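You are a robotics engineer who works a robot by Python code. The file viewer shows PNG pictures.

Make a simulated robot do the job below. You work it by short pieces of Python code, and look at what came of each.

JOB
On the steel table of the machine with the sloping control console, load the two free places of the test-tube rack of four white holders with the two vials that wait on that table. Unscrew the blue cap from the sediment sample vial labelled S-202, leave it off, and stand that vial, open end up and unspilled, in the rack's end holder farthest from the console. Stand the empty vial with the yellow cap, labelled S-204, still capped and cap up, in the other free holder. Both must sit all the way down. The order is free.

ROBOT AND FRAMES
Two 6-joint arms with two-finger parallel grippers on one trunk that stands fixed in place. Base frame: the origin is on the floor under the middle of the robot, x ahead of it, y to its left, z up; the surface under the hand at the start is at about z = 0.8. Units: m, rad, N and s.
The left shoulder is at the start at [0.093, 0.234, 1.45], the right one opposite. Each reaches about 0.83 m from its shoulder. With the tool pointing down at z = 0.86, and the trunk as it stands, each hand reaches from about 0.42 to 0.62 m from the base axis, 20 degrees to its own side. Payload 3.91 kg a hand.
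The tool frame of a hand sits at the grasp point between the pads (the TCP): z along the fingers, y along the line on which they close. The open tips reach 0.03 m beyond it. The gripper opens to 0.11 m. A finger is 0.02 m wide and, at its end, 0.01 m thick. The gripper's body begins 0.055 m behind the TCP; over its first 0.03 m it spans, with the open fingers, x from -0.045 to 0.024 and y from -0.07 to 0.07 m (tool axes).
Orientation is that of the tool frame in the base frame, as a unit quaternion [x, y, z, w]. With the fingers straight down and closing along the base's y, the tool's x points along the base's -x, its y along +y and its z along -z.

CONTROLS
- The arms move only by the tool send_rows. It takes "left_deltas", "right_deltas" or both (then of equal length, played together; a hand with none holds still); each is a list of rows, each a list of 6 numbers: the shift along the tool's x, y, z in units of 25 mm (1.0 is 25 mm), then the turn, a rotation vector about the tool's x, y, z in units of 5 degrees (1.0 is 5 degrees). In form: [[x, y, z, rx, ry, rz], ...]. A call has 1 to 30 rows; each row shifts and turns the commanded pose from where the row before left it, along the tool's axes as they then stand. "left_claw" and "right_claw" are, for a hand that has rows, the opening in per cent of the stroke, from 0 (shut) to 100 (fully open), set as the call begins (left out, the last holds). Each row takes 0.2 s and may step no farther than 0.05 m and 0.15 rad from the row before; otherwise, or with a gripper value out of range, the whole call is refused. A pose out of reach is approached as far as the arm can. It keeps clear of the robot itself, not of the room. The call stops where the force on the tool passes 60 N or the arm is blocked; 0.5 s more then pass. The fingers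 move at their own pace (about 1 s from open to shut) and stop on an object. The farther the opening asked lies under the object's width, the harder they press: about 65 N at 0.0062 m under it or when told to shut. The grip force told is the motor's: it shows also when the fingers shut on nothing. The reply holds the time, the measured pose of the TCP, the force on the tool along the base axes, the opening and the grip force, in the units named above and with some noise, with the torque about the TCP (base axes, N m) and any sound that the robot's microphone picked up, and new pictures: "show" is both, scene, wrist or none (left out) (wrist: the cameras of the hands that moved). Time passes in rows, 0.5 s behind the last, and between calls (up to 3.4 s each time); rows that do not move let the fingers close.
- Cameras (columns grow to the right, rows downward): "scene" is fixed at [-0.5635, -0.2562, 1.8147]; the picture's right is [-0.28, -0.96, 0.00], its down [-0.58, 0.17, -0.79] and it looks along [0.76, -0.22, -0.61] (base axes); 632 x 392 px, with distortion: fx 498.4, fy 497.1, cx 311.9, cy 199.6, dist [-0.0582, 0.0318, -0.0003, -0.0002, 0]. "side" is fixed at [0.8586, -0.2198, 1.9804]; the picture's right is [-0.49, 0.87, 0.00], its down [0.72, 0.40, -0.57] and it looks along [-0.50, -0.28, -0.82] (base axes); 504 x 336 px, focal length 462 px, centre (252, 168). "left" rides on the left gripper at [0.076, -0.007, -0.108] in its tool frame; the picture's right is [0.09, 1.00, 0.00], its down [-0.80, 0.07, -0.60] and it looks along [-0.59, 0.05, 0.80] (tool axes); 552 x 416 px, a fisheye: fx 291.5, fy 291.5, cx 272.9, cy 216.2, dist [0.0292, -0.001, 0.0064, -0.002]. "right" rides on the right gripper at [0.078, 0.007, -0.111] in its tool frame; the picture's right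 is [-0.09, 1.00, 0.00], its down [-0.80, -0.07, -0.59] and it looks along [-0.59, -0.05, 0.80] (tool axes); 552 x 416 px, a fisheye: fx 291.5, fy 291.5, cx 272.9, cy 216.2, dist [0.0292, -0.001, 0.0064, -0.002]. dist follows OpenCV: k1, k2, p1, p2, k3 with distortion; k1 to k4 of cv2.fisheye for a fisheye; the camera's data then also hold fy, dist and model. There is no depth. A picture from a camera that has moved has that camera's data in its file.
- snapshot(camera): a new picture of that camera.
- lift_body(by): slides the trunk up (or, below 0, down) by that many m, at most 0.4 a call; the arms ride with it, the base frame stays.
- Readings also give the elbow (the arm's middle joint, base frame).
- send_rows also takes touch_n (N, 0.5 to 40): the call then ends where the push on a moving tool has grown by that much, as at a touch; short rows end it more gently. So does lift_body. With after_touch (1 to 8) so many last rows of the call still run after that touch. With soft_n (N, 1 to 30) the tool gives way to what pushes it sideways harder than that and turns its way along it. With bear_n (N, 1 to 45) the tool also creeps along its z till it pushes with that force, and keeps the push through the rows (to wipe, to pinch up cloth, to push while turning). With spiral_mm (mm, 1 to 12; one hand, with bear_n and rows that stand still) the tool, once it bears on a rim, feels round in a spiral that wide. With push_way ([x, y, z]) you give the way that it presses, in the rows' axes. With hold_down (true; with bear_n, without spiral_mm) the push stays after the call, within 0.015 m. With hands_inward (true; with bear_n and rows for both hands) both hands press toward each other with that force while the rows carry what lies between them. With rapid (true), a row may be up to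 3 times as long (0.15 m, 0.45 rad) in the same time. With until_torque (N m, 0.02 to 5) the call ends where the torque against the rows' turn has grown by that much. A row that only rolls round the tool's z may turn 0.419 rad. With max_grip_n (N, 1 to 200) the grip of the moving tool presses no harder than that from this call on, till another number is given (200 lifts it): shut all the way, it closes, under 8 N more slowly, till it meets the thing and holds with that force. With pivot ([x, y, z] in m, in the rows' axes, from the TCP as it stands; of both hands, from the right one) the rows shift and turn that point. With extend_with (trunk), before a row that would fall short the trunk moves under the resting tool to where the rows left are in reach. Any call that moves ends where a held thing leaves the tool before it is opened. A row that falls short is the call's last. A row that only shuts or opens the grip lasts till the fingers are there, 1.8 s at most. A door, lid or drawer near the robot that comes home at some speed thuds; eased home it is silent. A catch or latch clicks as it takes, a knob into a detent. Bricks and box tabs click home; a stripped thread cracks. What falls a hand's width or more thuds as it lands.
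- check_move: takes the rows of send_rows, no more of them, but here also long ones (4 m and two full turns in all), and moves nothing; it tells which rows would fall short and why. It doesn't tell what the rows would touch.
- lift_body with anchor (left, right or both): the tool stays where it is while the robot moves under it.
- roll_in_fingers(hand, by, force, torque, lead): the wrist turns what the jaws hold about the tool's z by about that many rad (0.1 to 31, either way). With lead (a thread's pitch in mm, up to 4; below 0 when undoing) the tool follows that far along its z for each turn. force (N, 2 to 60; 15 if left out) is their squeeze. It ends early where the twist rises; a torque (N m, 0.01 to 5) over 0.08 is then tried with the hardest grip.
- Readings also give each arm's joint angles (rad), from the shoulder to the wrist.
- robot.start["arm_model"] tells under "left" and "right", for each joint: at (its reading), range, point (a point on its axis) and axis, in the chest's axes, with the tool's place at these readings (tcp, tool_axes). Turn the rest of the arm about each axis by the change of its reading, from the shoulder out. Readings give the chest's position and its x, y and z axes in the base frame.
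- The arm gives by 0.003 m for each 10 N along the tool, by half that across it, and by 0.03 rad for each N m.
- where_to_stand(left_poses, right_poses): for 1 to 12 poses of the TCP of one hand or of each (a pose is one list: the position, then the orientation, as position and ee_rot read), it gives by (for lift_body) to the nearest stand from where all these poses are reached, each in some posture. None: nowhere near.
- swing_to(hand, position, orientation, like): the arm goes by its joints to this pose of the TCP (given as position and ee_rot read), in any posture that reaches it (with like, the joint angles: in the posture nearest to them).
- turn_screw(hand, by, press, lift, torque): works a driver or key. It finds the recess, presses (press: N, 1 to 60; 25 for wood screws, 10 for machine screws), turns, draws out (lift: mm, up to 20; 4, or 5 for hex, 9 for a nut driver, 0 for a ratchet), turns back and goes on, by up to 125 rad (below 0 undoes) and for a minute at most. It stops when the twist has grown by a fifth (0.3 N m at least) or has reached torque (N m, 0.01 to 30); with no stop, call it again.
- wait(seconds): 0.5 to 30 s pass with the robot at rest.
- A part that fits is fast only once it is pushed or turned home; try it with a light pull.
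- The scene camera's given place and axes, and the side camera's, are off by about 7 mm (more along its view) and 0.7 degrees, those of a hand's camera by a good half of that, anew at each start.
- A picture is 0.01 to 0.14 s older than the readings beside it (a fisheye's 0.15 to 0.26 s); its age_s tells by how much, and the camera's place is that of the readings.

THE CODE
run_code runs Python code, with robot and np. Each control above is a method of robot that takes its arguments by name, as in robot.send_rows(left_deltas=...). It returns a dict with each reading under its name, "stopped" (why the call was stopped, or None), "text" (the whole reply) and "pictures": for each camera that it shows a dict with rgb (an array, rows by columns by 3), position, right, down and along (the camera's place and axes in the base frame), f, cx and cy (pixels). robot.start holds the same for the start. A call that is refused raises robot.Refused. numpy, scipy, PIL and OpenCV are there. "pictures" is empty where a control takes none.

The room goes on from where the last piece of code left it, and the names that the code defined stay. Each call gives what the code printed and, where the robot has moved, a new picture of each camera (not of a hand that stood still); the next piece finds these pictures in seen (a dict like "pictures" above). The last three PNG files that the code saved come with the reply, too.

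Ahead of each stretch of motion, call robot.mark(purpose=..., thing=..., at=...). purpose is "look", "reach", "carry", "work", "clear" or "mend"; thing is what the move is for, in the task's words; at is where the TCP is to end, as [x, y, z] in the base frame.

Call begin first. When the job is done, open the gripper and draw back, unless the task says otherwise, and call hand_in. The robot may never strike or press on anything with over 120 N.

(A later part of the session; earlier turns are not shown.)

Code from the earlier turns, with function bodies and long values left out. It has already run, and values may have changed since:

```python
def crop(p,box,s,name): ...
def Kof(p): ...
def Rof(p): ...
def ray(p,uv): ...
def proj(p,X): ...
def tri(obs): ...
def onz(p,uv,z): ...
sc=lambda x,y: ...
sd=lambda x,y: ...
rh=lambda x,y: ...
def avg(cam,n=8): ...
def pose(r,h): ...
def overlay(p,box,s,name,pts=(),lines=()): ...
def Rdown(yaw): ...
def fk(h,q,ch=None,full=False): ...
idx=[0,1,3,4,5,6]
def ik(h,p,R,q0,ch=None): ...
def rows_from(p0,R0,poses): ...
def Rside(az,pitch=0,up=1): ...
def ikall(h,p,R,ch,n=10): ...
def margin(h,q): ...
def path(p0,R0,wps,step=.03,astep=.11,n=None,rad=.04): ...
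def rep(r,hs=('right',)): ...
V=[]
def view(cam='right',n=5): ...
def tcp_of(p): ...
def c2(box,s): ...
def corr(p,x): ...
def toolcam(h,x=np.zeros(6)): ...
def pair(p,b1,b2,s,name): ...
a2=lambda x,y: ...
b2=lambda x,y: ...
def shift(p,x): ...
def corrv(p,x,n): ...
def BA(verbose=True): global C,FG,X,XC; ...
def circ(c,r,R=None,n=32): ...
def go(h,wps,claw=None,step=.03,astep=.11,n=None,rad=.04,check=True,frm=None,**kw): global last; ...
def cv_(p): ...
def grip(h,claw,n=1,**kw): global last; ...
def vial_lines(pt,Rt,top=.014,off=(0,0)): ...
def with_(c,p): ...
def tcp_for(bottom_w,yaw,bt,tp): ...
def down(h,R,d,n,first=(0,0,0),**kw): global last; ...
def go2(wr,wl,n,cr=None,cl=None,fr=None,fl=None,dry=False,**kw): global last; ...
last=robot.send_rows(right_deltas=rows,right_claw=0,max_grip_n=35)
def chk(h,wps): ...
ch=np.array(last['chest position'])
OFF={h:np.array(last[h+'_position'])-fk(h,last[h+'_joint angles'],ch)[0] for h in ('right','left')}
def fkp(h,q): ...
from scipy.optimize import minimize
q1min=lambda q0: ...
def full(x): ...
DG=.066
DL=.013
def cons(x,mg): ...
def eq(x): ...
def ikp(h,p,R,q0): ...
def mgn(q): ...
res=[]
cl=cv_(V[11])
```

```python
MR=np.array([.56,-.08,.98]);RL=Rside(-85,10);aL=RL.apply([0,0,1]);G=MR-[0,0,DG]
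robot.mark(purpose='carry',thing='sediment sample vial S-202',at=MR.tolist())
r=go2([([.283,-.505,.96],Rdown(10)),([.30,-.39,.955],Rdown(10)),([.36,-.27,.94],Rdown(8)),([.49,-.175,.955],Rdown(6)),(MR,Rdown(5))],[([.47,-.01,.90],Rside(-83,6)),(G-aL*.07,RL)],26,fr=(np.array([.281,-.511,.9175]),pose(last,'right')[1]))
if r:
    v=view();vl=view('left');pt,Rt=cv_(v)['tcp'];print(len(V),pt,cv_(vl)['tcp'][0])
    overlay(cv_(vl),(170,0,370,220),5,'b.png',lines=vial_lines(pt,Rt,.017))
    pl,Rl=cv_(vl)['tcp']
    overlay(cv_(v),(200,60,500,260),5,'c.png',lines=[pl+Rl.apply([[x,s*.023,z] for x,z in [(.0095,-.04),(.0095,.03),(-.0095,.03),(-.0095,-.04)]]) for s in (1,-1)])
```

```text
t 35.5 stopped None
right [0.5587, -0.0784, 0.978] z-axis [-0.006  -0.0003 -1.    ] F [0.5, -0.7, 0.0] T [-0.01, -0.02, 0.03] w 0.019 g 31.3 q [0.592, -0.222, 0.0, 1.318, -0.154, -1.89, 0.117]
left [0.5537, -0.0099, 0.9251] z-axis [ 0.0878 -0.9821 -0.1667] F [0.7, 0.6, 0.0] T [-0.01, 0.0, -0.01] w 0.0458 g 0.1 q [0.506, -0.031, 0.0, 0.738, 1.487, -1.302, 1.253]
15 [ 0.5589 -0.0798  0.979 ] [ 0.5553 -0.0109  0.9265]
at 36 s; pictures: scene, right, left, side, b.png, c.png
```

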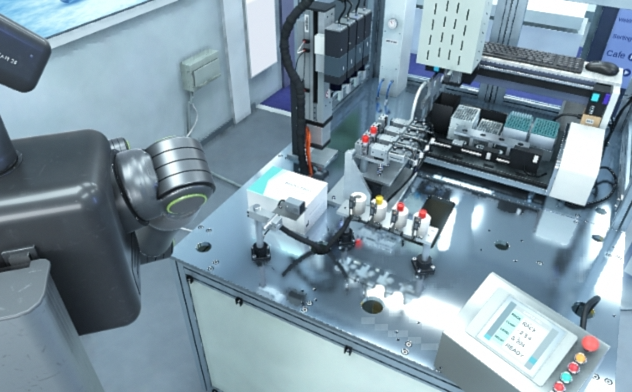

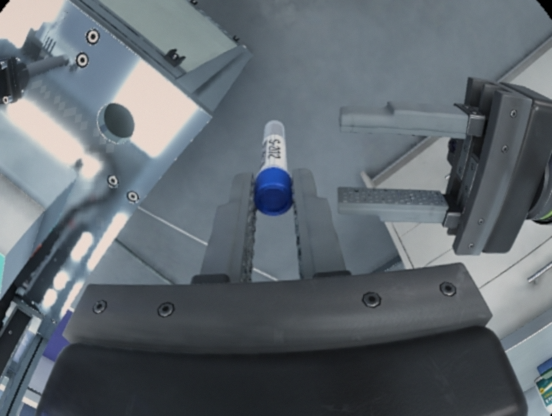

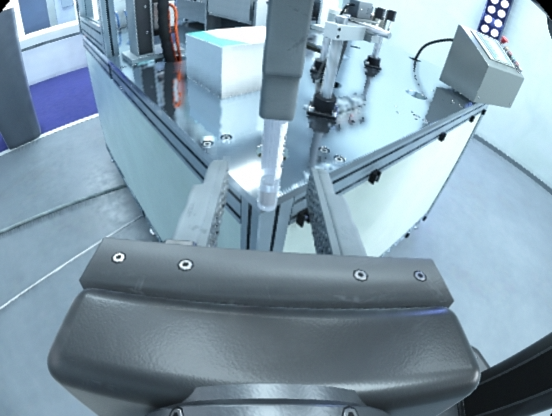

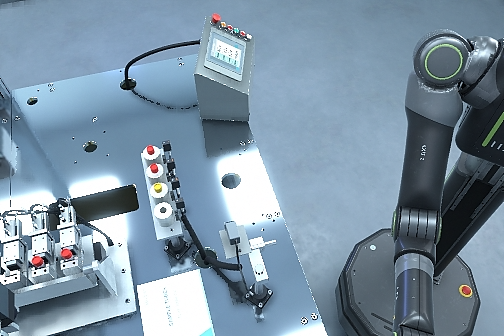

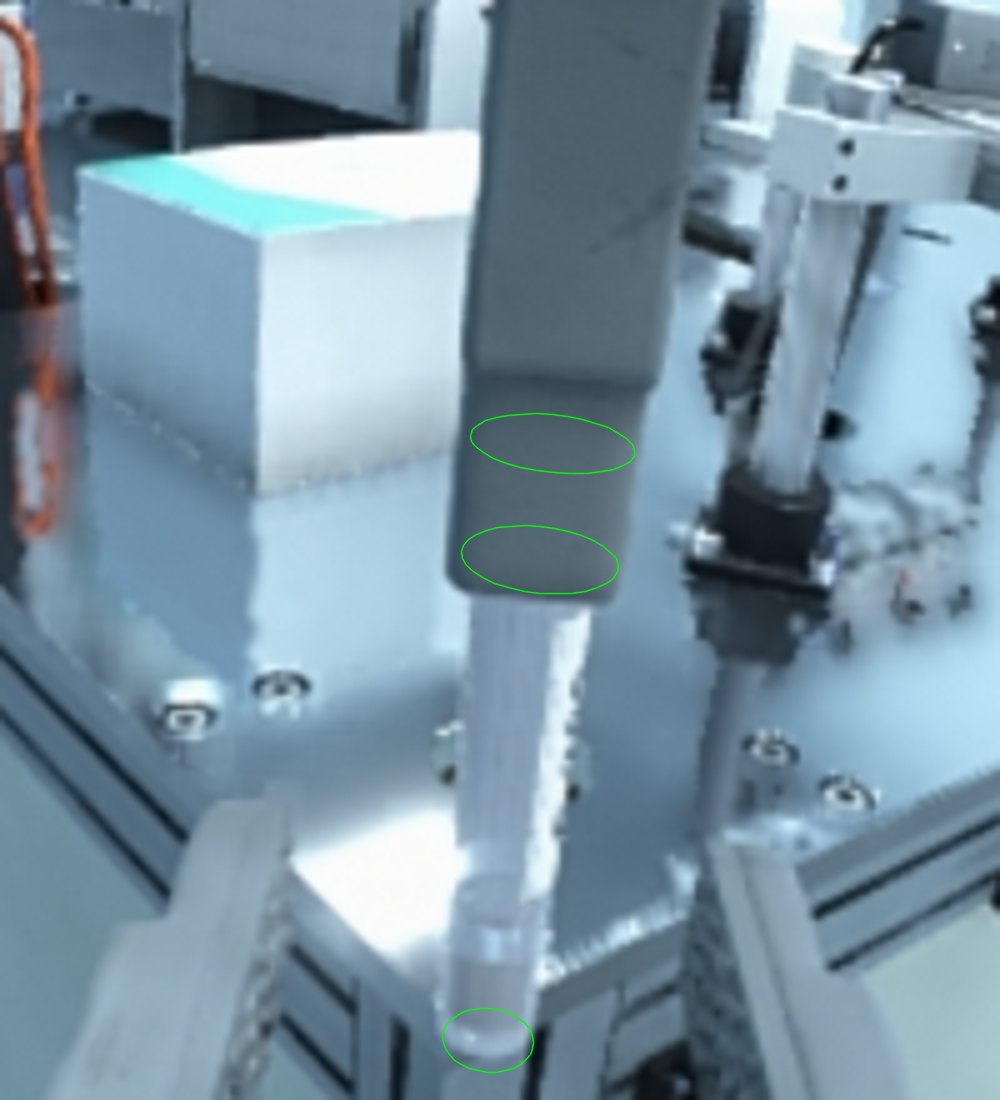

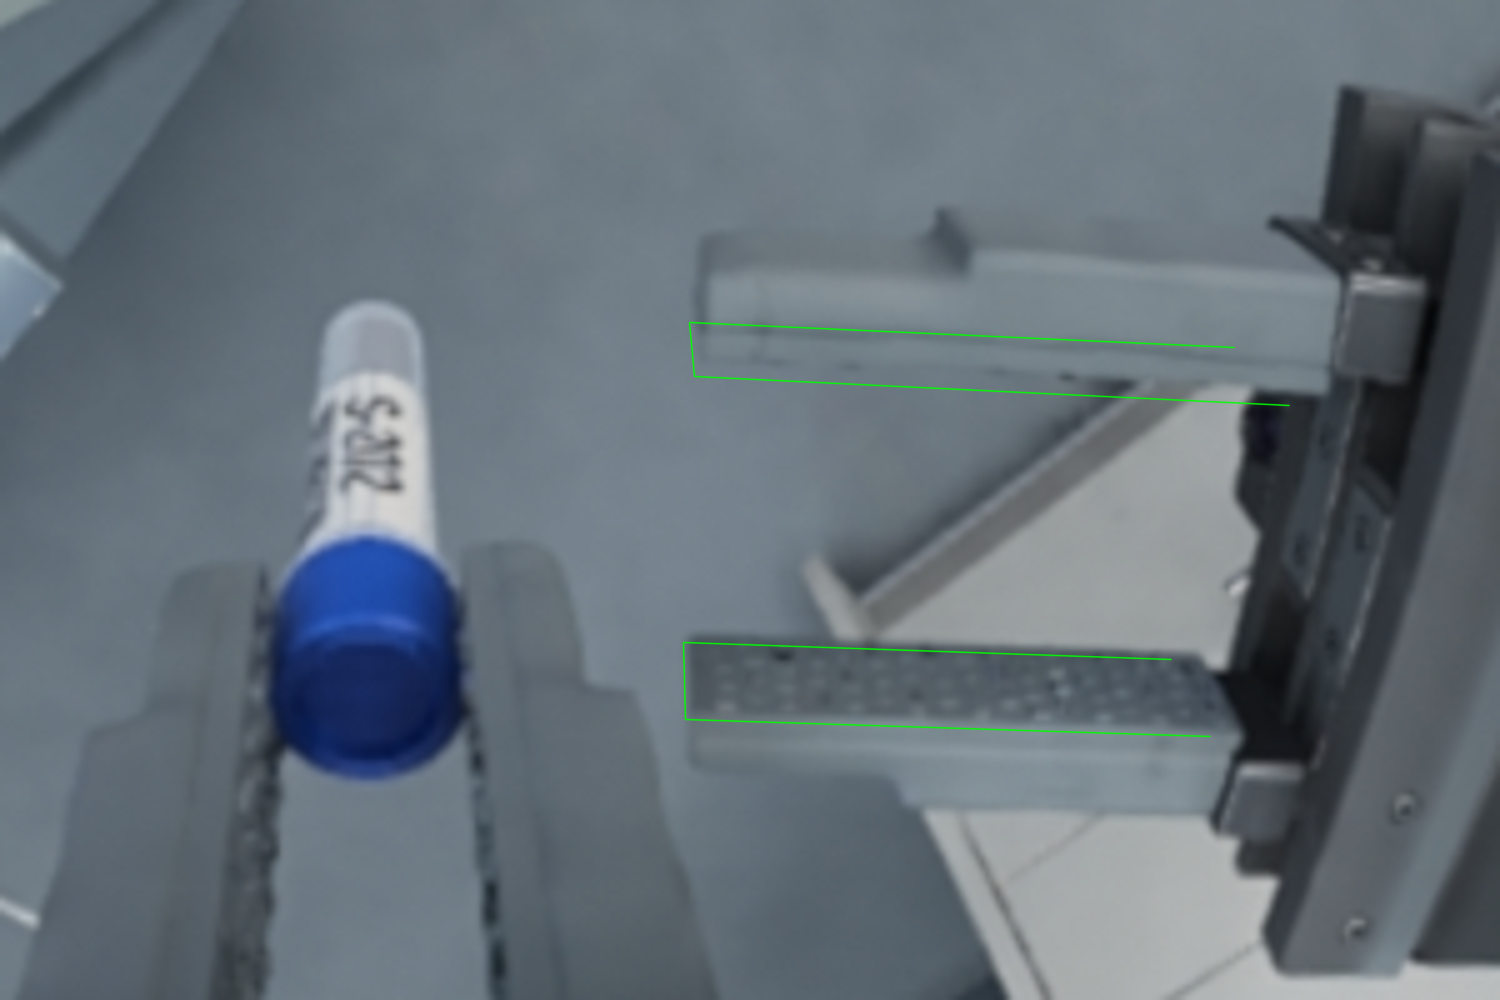

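```python
def onplane(p,uv,q,n):
    o,d=ray(p,uv);return o+d*((np.array(q)-o)@n)/(d@n)
cL=cv_(vl);pl,Rl=cL['tcp'];fl_=c2((170,0),5);nh=Rside(-85).apply([0,0,1])
a_=onplane(cL,fl_(528,620),pt,nh);b_=onplane(cL,fl_(491,1000),pt,nh)
print(a_,b_,Rl.inv().apply(a_-pl),Rl.inv().apply(b_-pl))
gz=pt[2]-DG;G=a_+(b_-a_)*(gz-a_[2])/(b_[2]-a_[2]);print(G)
tgL=G-aL*.011
robot.mark(purpose='reach',thing='body of sediment sample vial S-202',at=tgL.tolist())
go('left',[(tgL,Rl)],step=.016,frm=(pl,Rl))
v=view();vl=view('left');pl,Rl=cv_(vl)['tcp']
overlay(cv_(vl),(170,60,370,280),5,'b.png',lines=[pl+Rl.apply([[.04,0,.011-.007],[-.05,0,.011+.009]])])
crop(v,(200,60,500,260),5,'c.png')
```

```text
[ 0.5593 -0.0797  0.9368] [ 0.5585 -0.0798  0.8685] [0.0215 0.0024 0.0663] [-0.0457  0.0032  0.0775]
[ 0.559  -0.0798  0.913 ]
t 37.5 stopped None
left [0.5576, -0.0693, 0.9154] z-axis [ 0.0929 -0.9815 -0.1677] F [-0.1, -0.3, 0.4] T [-0.02, -0.02, 0.03] w 0.0458 g 0.0 q [0.609, -0.117, 0.0, 0.513, 1.504, -1.204, 1.127]
at 37 s; pictures: scene, left, side, b.png, c.png
```

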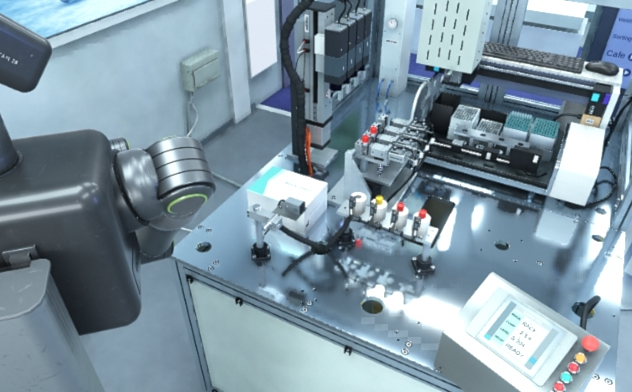

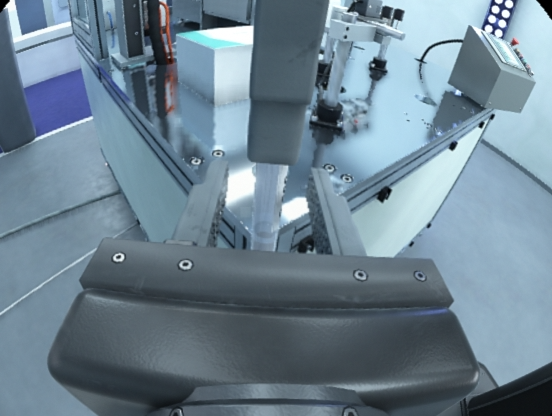

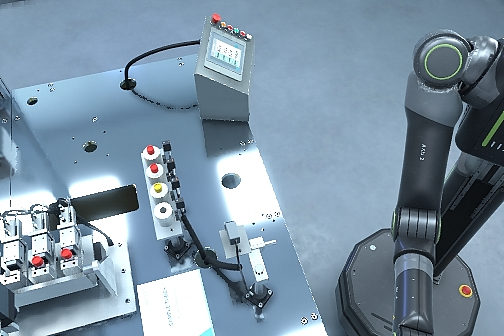

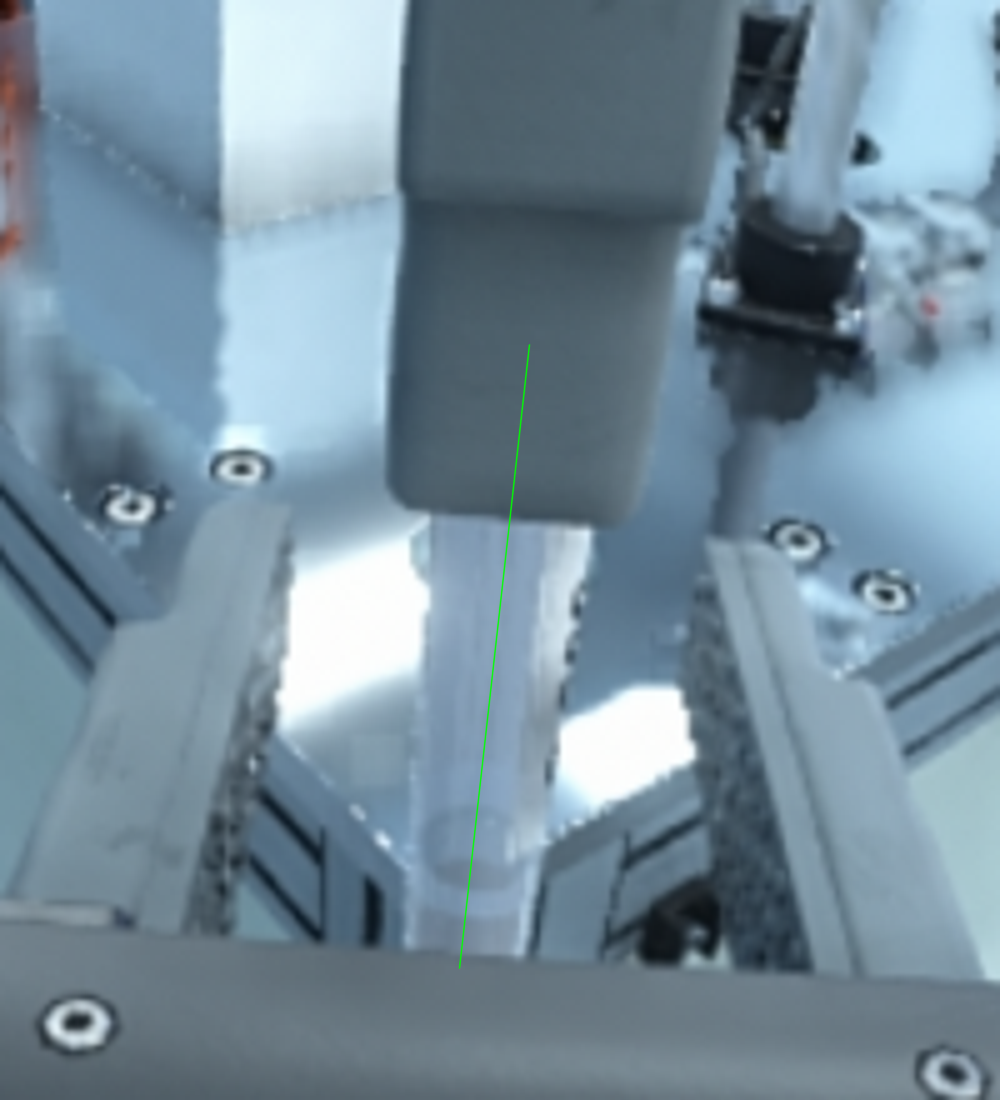

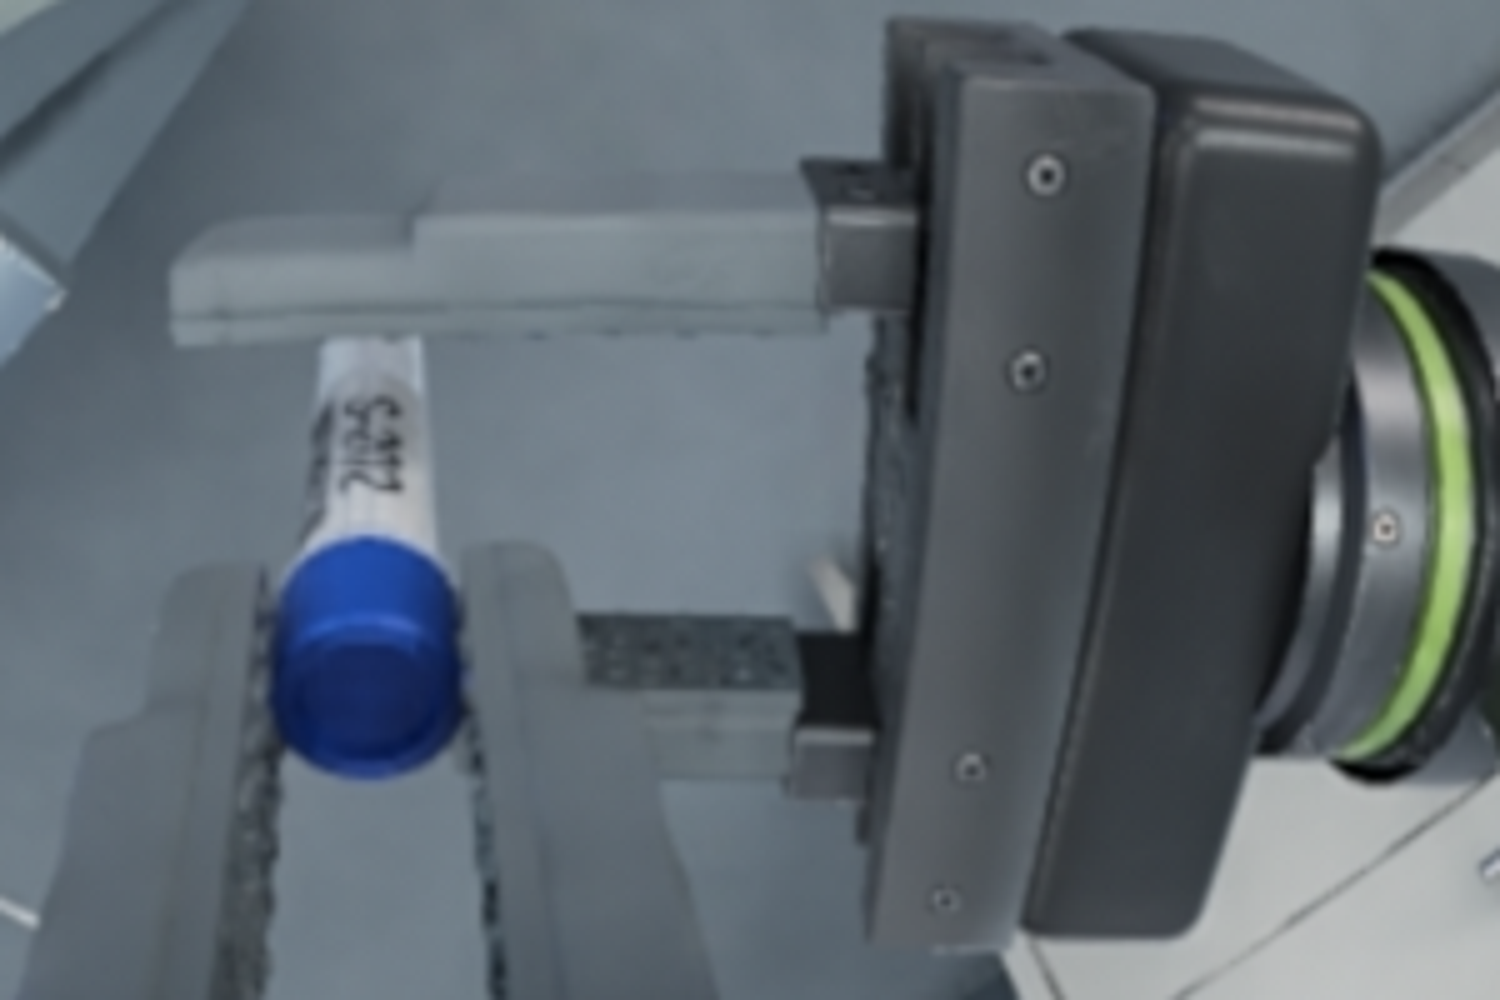

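```python
robot.mark(purpose='reach',thing='body of sediment sample vial S-202',at=tgL.tolist())
grip('left',0,max_grip_n=55);rep(last,('right',))
v=view();vl=view('left');crop(v,(200,90,400,250),5,'c.png');crop(vl,(170,60,370,280),4,'b.png')
```

```text
t 38.8 stopped None
left [0.557, -0.0669, 0.9142] z-axis [ 0.0924 -0.9811 -0.1699] F [-0.8, 0.0, -0.1] T [0.0, 0.0, -0.01] w 0.0146 g 49.7 q [0.609, -0.115, 0.0, 0.511, 1.504, -1.206, 1.131]
t 38.8 stopped None
right [0.5588, -0.0786, 0.9777] z-axis [-0.002  -0.0001 -1.    ] F [-0.9, -0.7, 0.0] T [0.02, 0.01, -0.01] w 0.019 g 30.7 q [0.592, -0.222, 0.0, 1.314, -0.152, -1.888, 0.126]
at 39 s; pictures: scene, left, side, c.png, b.png
```

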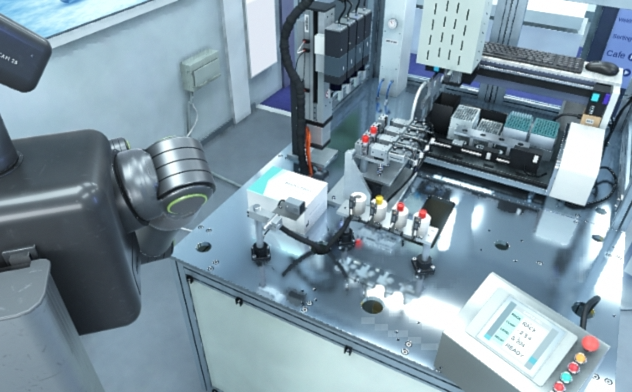

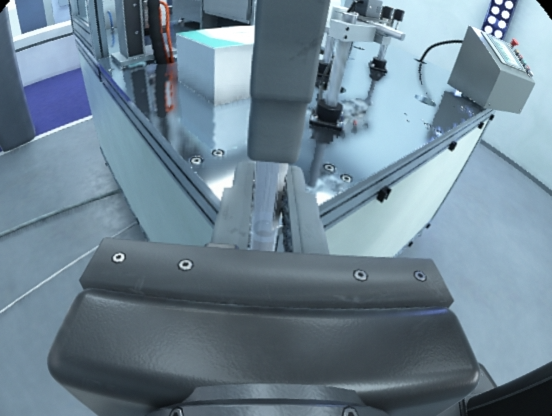

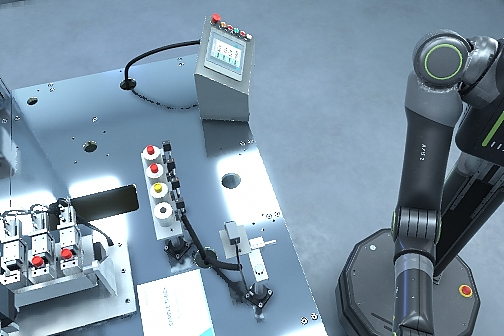

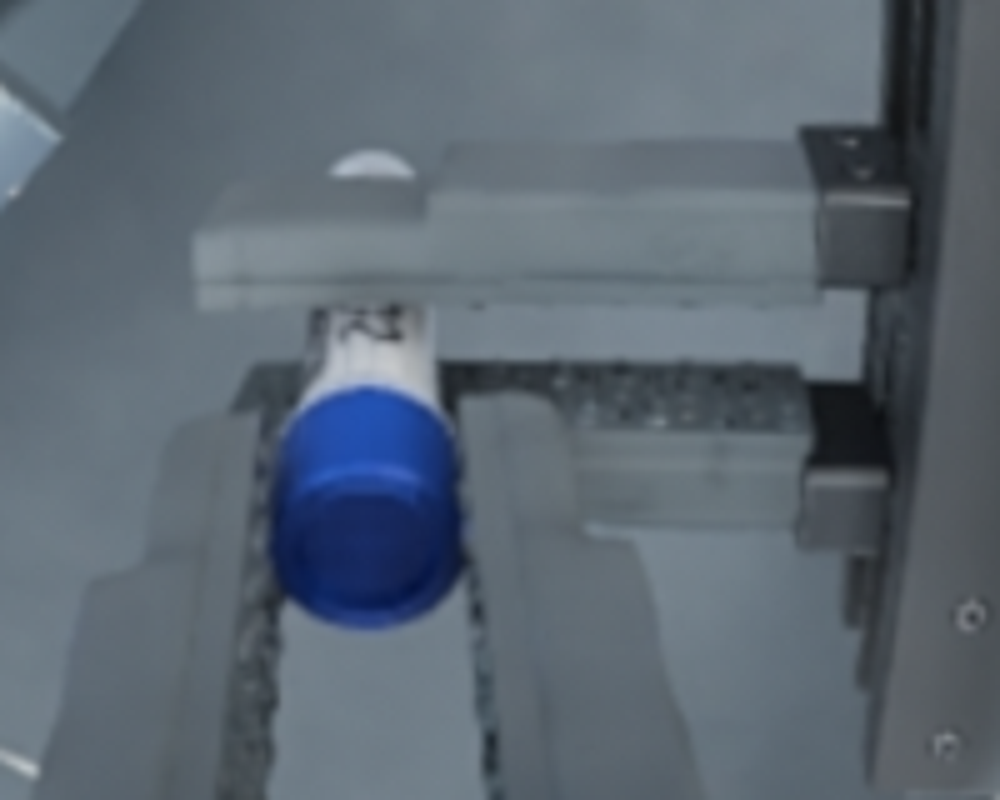

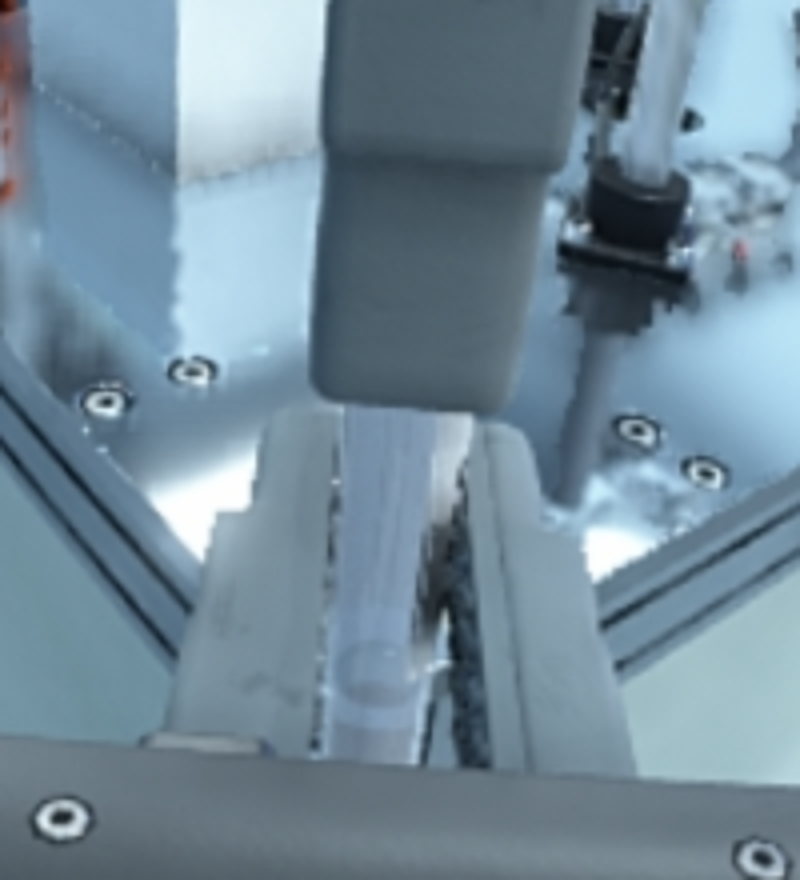

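```python
robot.mark(purpose='work',thing='unscrew the blue cap of vial S-202',at=[.559,-.079,.979])
rows=[[0,0,-.0025*(a*5/360)/.025,0,0,-a] for a in (1.5,2,2.5,2.5,2.5)]
print(robot.check_move(right_deltas=rows)['text'])
last=robot.send_rows(right_deltas=rows,right_claw=0,max_grip_n=45);print(last['text'])
v=view();vl=view('left');crop(v,(180,70,380,250),5,'c.png');crop(vl,(170,60,370,280),4,'b.png')
```

```text
every row is in reach
time: 40.3
left_position: [0.5586, -0.0674, 0.9145]
left_ee_rot: [0.569, -0.51, 0.478, 0.434]
left_ft_force: [-1.4, -0.5, 2.0]
left_torque: [0.01, 0.02, 0.32]
left_width: 0.0146
left_grip_force: 49.2
left_joint angles: [0.602, -0.117, 0.0, 0.522, 1.506, -1.197, 1.136]
left_elbow: [0.2925, 0.175, 1.0966]
right_position: [0.559, -0.0782, 0.978]
right_ee_rot: [-0.497, 0.868, -0.002, -0.002]
right_ft_force: [0.4, 0.8, -1.2]
right_torque: [0.09, -0.06, -0.36]
right_width: 0.0188
right_grip_force: 38.3
right_joint angles: [0.592, -0.225, 0.0, 1.314, -0.162, -1.888, -0.831]
right_elbow: [0.2796, -0.139, 1.0978]
right joints allow a turn about the tool's z of: [3.84, -2.094]
trunk travel left (down, up): [-0.87, 0.07]
chest position: [0.0055, -0.0005, 1.3744]
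chest axes: [[1.0, 0.0, -0.0045], [0.0, 1.0, -0.0002], [0.0045, 0.0002, 1.0]]
at 40 s; pictures: scene, right, side, c.png, b.png
```

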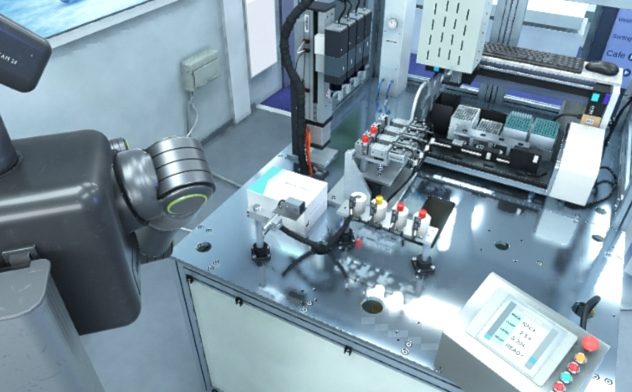

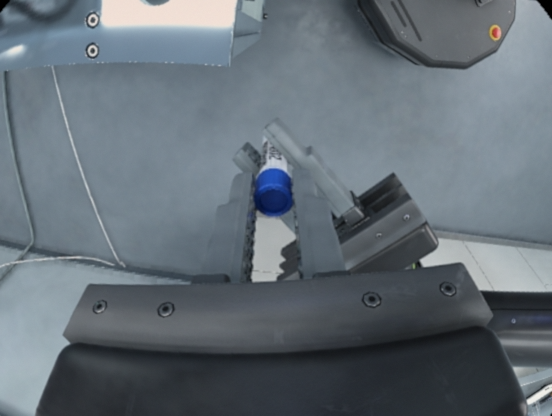

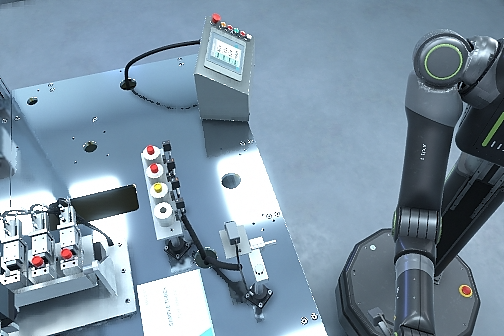

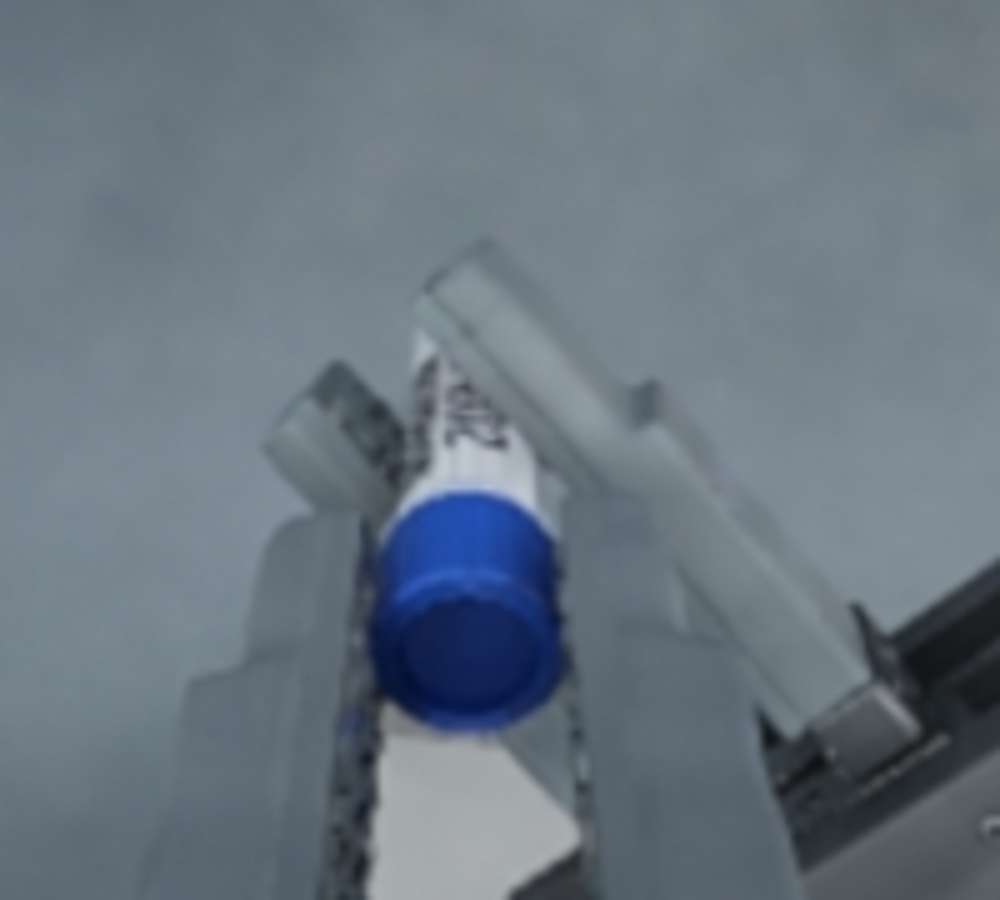

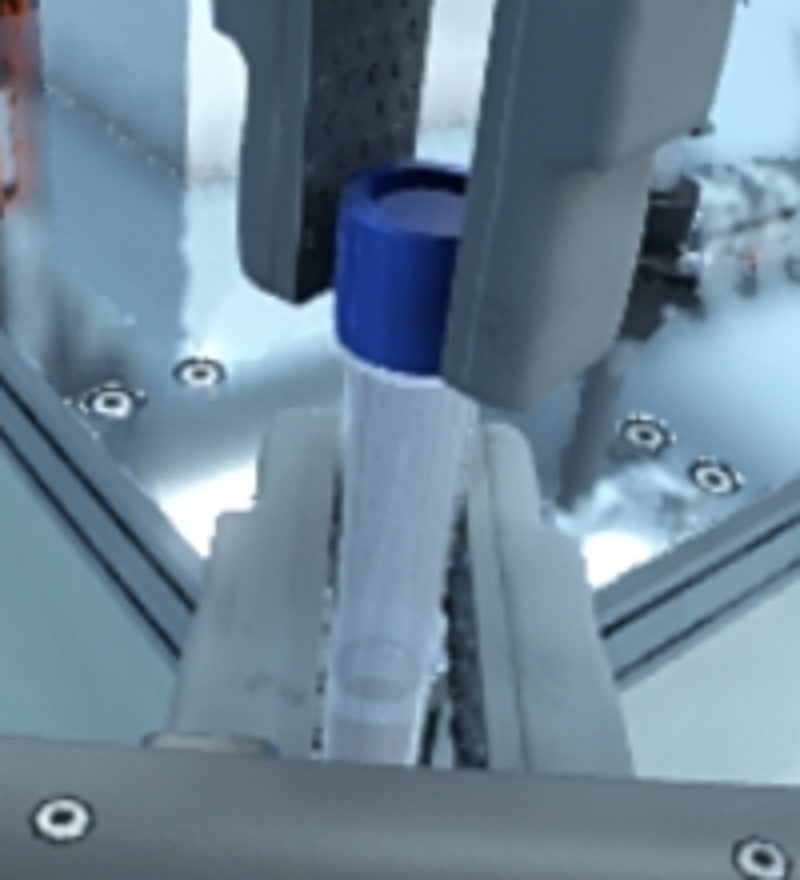

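```python
robot.mark(purpose='work',thing='unscrew the blue cap of vial S-202',at=[.559,-.079,.979])
last=robot.send_rows(right_deltas=[[0]*6]*2,left_deltas=[[0]*6]*2,right_claw=0,left_claw=0,max_grip_n=200);rep(last,('right','left'))
if last['left_grip_force']>57:
    rows=[[0,0,0,0,0,-a] for a in (1,1.5,1.5,2)]
    last=robot.send_rows(right_deltas=rows);print(last['text'])
v=view();vl=view('left');crop(v,(180,70,380,250),5,'c.png');crop(vl,(170,60,370,280),4,'b.png')
```

```text
t 41.6 stopped None
right [0.5585, -0.0785, 0.978] z-axis [-0.0052 -0.003  -1.    ] F [-2.3, 1.3, -1.2] T [0.06, 0.01, -0.28] w 0.0184 g 65.2 q [0.592, -0.223, 0.0, 1.316, -0.157, -1.89, -0.829]
left [0.5568, -0.0685, 0.9154] z-axis [ 0.0991 -0.981  -0.167 ] F [2.6, -1.2, -0.5] T [0.04, 0.12, 0.32] w 0.0146 g 50.1 q [0.597, -0.117, 0.0, 0.532, 1.499, -1.197, 1.145]
at 42 s; pictures: scene, side, c.png, b.png
```

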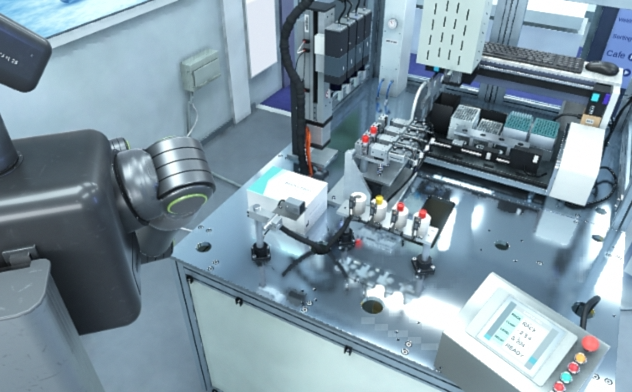

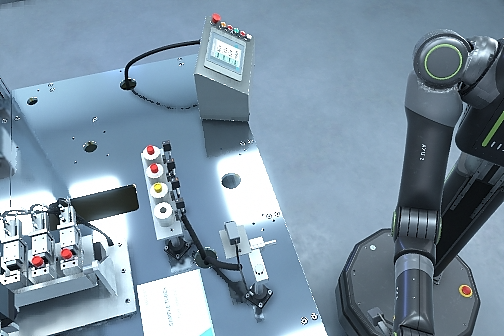

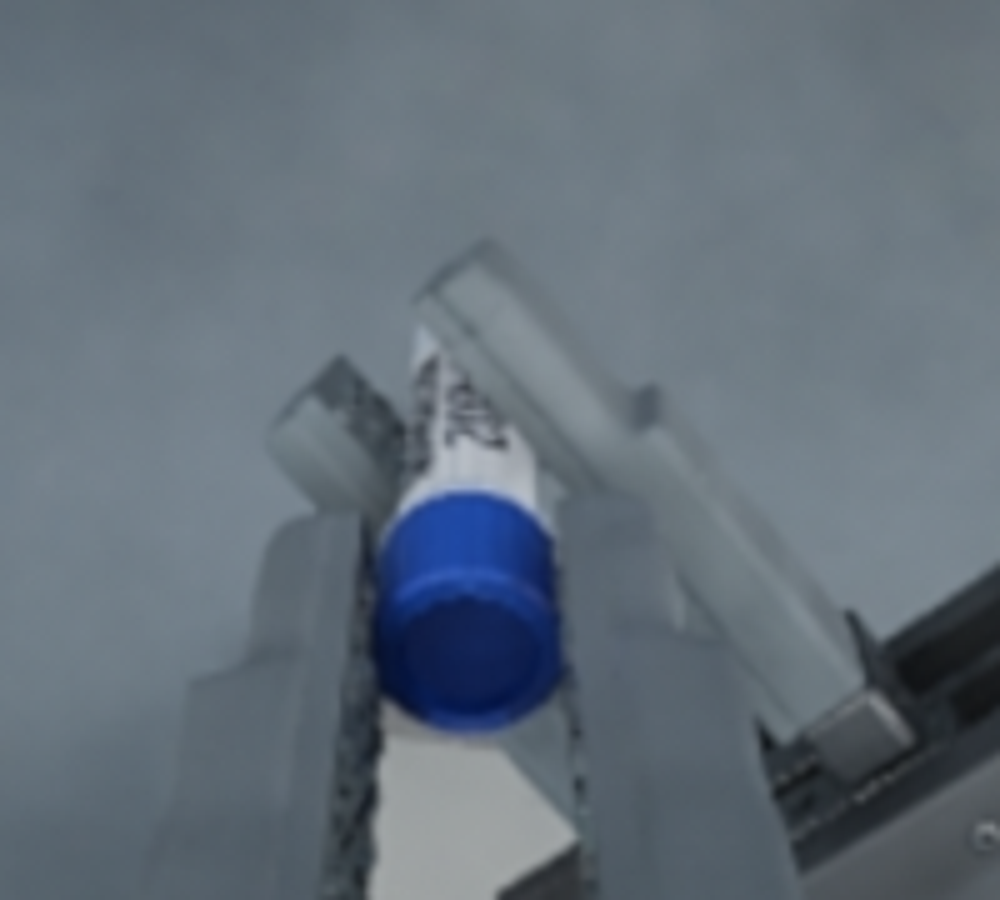

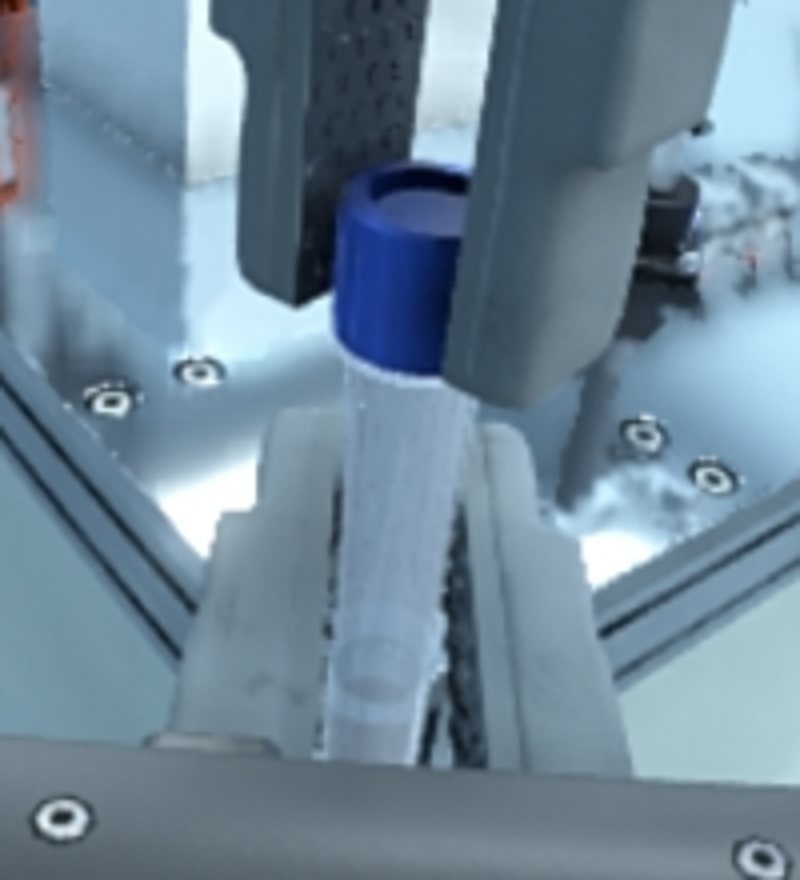

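```python
robot.mark(purpose='work',thing='unscrew the blue cap of vial S-202',at=[.559,-.079,.979])
grip('left',0,max_grip_n=200)
if last['left_grip_force']>57:
    rows=[[0,0,0,0,0,-a] for a in (1,1.5,1.5,2)]
    last=robot.send_rows(right_deltas=rows);print(last['text'])
v=view();vl=view('left');crop(v,(180,70,380,250),5,'c.png');crop(vl,(210,70,350,260),6,'b.png')
```

```text
t 41.9 stopped None
left [0.5567, -0.0685, 0.9153] z-axis [ 0.1    -0.9803 -0.1701] F [2.4, -1.8, -0.7] T [0.04, 0.09, 0.34] w 0.0146 g 49.7 q [0.597, -0.117, 0.0, 0.532, 1.499, -1.197, 1.145]
at 42 s; pictures: scene, side, c.png, b.png
```

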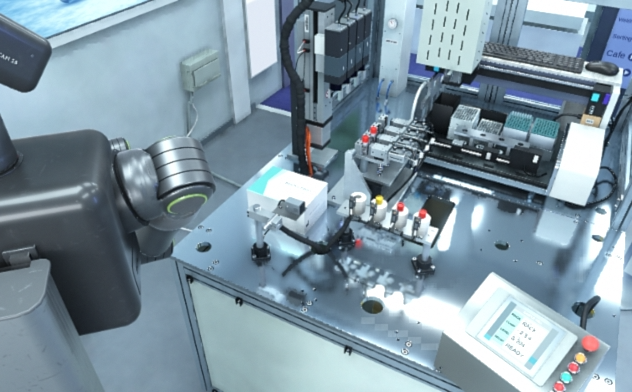

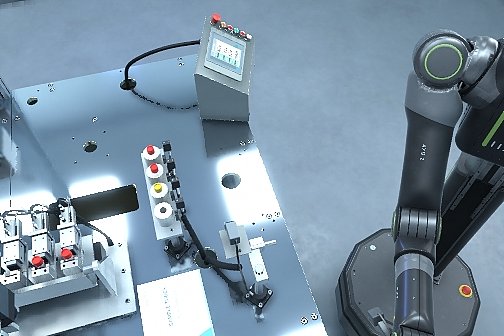

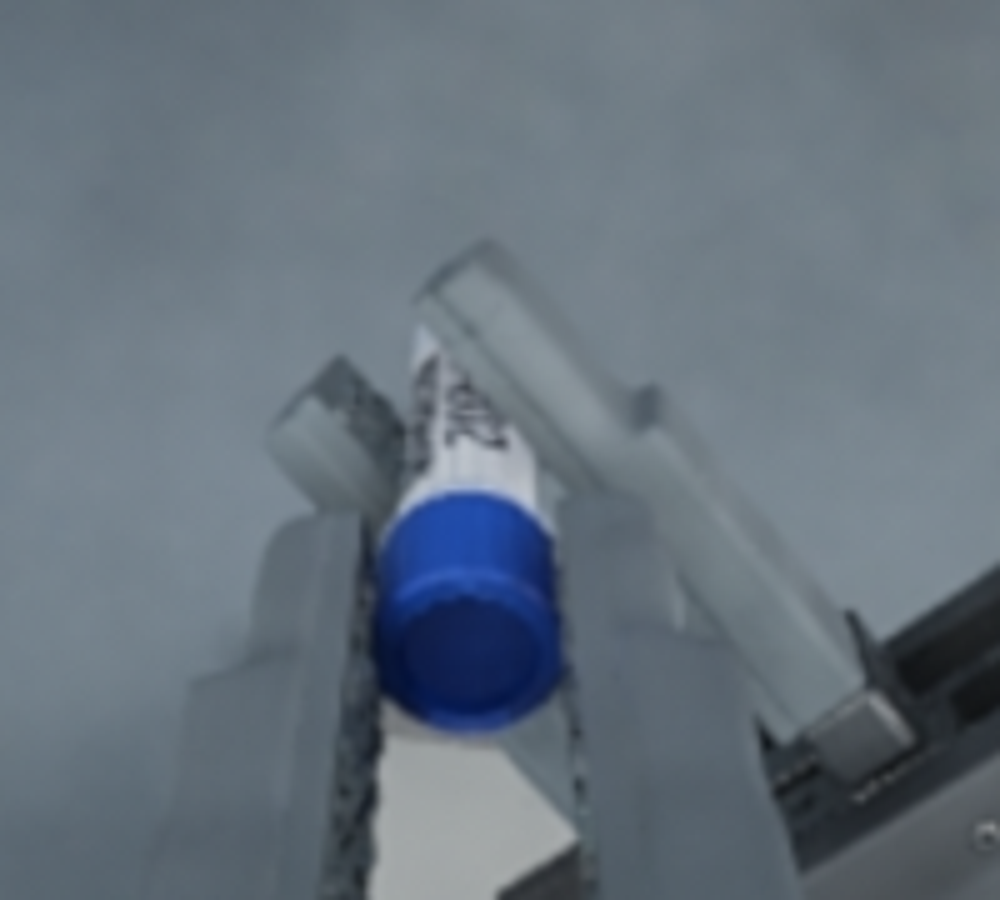

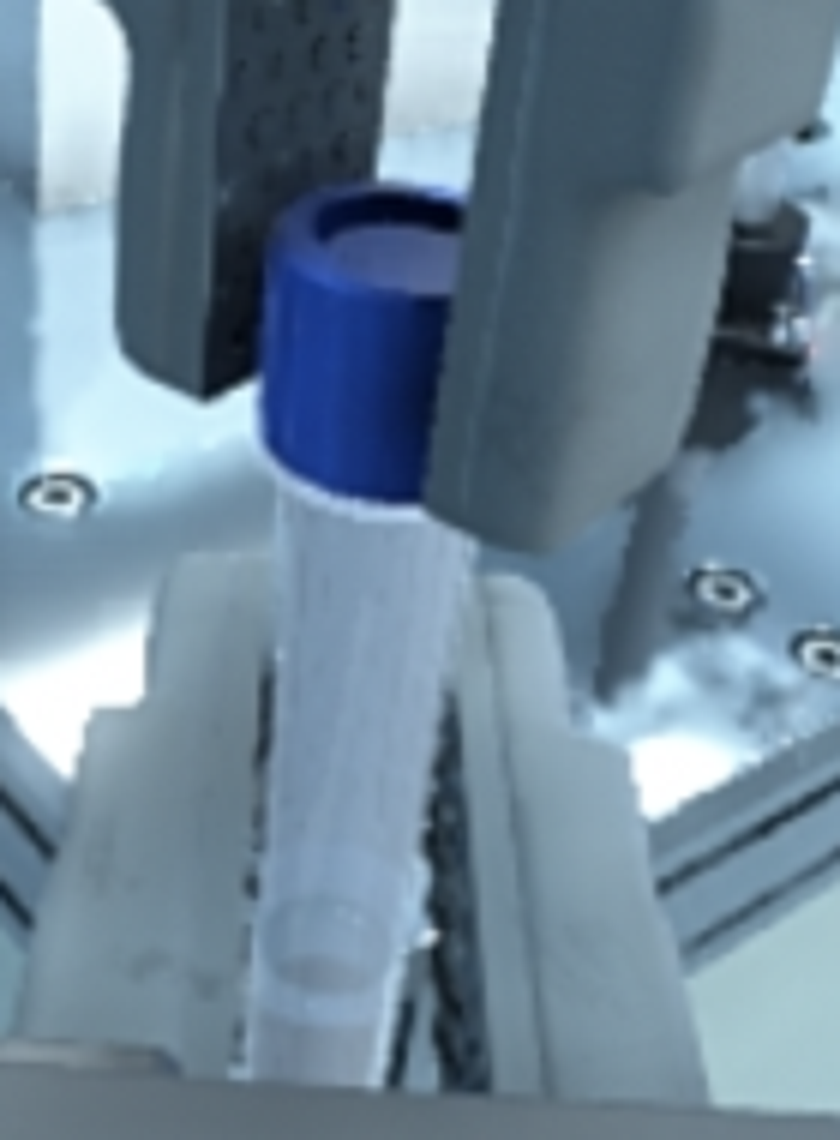

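```python
robot.mark(purpose='work',thing='hold vial S-202 firmly',at=[.557,-.068,.915])
last=robot.wait(seconds=.5);rep(last,('left',))
if last['left_grip_force']<57:
    grip('left',4,n=3,max_grip_n=200)
print(last['text'])
```

```text
t 42.4 stopped None
left [0.5566, -0.0685, 0.9153] z-axis [ 0.0971 -0.9808 -0.169 ] F [1.7, -1.2, 0.1] T [0.02, 0.16, 0.33] w 0.0146 g 49.8 q [0.597, -0.117, 0.0, 0.532, 1.499, -1.197, 1.145]
t 43.2 stopped None
left [0.5566, -0.0685, 0.9153] z-axis [ 0.0971 -0.9808 -0.169 ] F [2.5, -1.9, 0.3] T [0.03, 0.11, 0.3] w 0.0146 g 49.2 q [0.599, -0.117, 0.0, 0.532, 1.501, -1.197, 1.145]
time: 43.2
left_position: [0.5566, -0.0685, 0.9153]
left_ee_rot: [0.569, -0.511, 0.476, 0.435]
left_ft_force: [2.5, -1.9, 0.3]
left_mean force: [2.69, -1.72, 0.17]
left_torque: [0.03, 0.11, 0.3]
left_width: 0.0146
left_grip_force: 49.2
left_joint angles: [0.599, -0.117, 0.0, 0.532, 1.501, -1.197, 1.145]
left_elbow: [0.2902, 0.1748, 1.0973]
right_position: [0.5584, -0.0785, 0.978]
right_ee_rot: [-0.497, 0.868, 0.0, -0.003]
right_ft_force: [-2.4, 2.2, 0.1]
right_mean force: [-2.36, 1.3, -0.1]
right_torque: [0.06, 0.06, -0.28]
right_width: 0.0184
right_grip_force: 65.0
right_joint angles: [0.592, -0.223, 0.0, 1.314, -0.157, -1.892, -0.831]
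right_elbow: [0.2809, -0.1419, 1.0969]
left joints allow a turn about the tool's z of: [4.014, -1.745]
trunk travel left (down, up): [-0.87, 0.07]
chest position: [0.0054, -0.0006, 1.3744]
chest axes: [[1.0, 0.0, -0.0044], [0.0, 1.0, -0.0001], [0.0044, 0.0001, 1.0]]
at 43 s; pictures: scene, side
```

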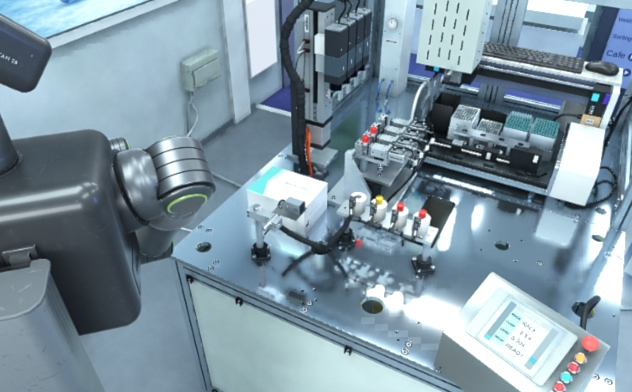

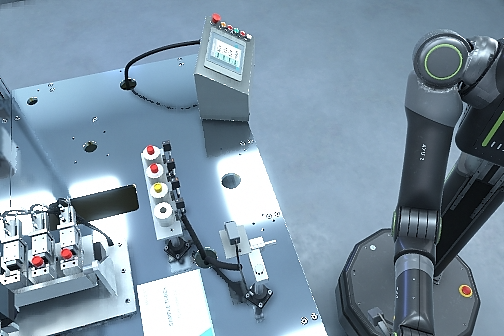

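```python
robot.mark(purpose='mend',thing='firmer grip on the body of vial S-202',at=[.557,-.068,.915])
grip('left',19)
grip('left',0,n=3)
rep(last,('right',))
v=view();vl=view('left');crop(v,(180,70,380,250),5,'c.png');crop(vl,(210,70,350,260),6,'b.png')
```

```text
t 44.1 stopped None
left [0.5566, -0.0678, 0.9137] z-axis [ 0.0894 -0.9809 -0.1727] F [1.3, -0.8, -0.6] T [0.0, 0.04, 0.03] w 0.0209 g 0.1 q [0.599, -0.117, 0.0, 0.538, 1.491, -1.206, 1.148]
t 45.3 stopped None
left [0.5567, -0.0675, 0.9149] z-axis [ 0.0921 -0.9801 -0.1759] F [2.5, 0.3, -1.1] T [0.0, 0.05, 0.05] w 0.0143 g 64.8 q [0.597, -0.115, 0.0, 0.541, 1.489, -1.206, 1.154]
t 45.3 stopped None
right [0.5588, -0.0808, 0.9779] z-axis [-0.0069 -0.004  -1.    ] F [-2.8, 0.3, 1.9] T [-0.03, 0.11, -0.02] w 0.0184 g 65.6 q [0.593, -0.223, 0.0, 1.314, -0.159, -1.894, -0.838]
at 45 s; pictures: scene, side, c.png, b.png
```

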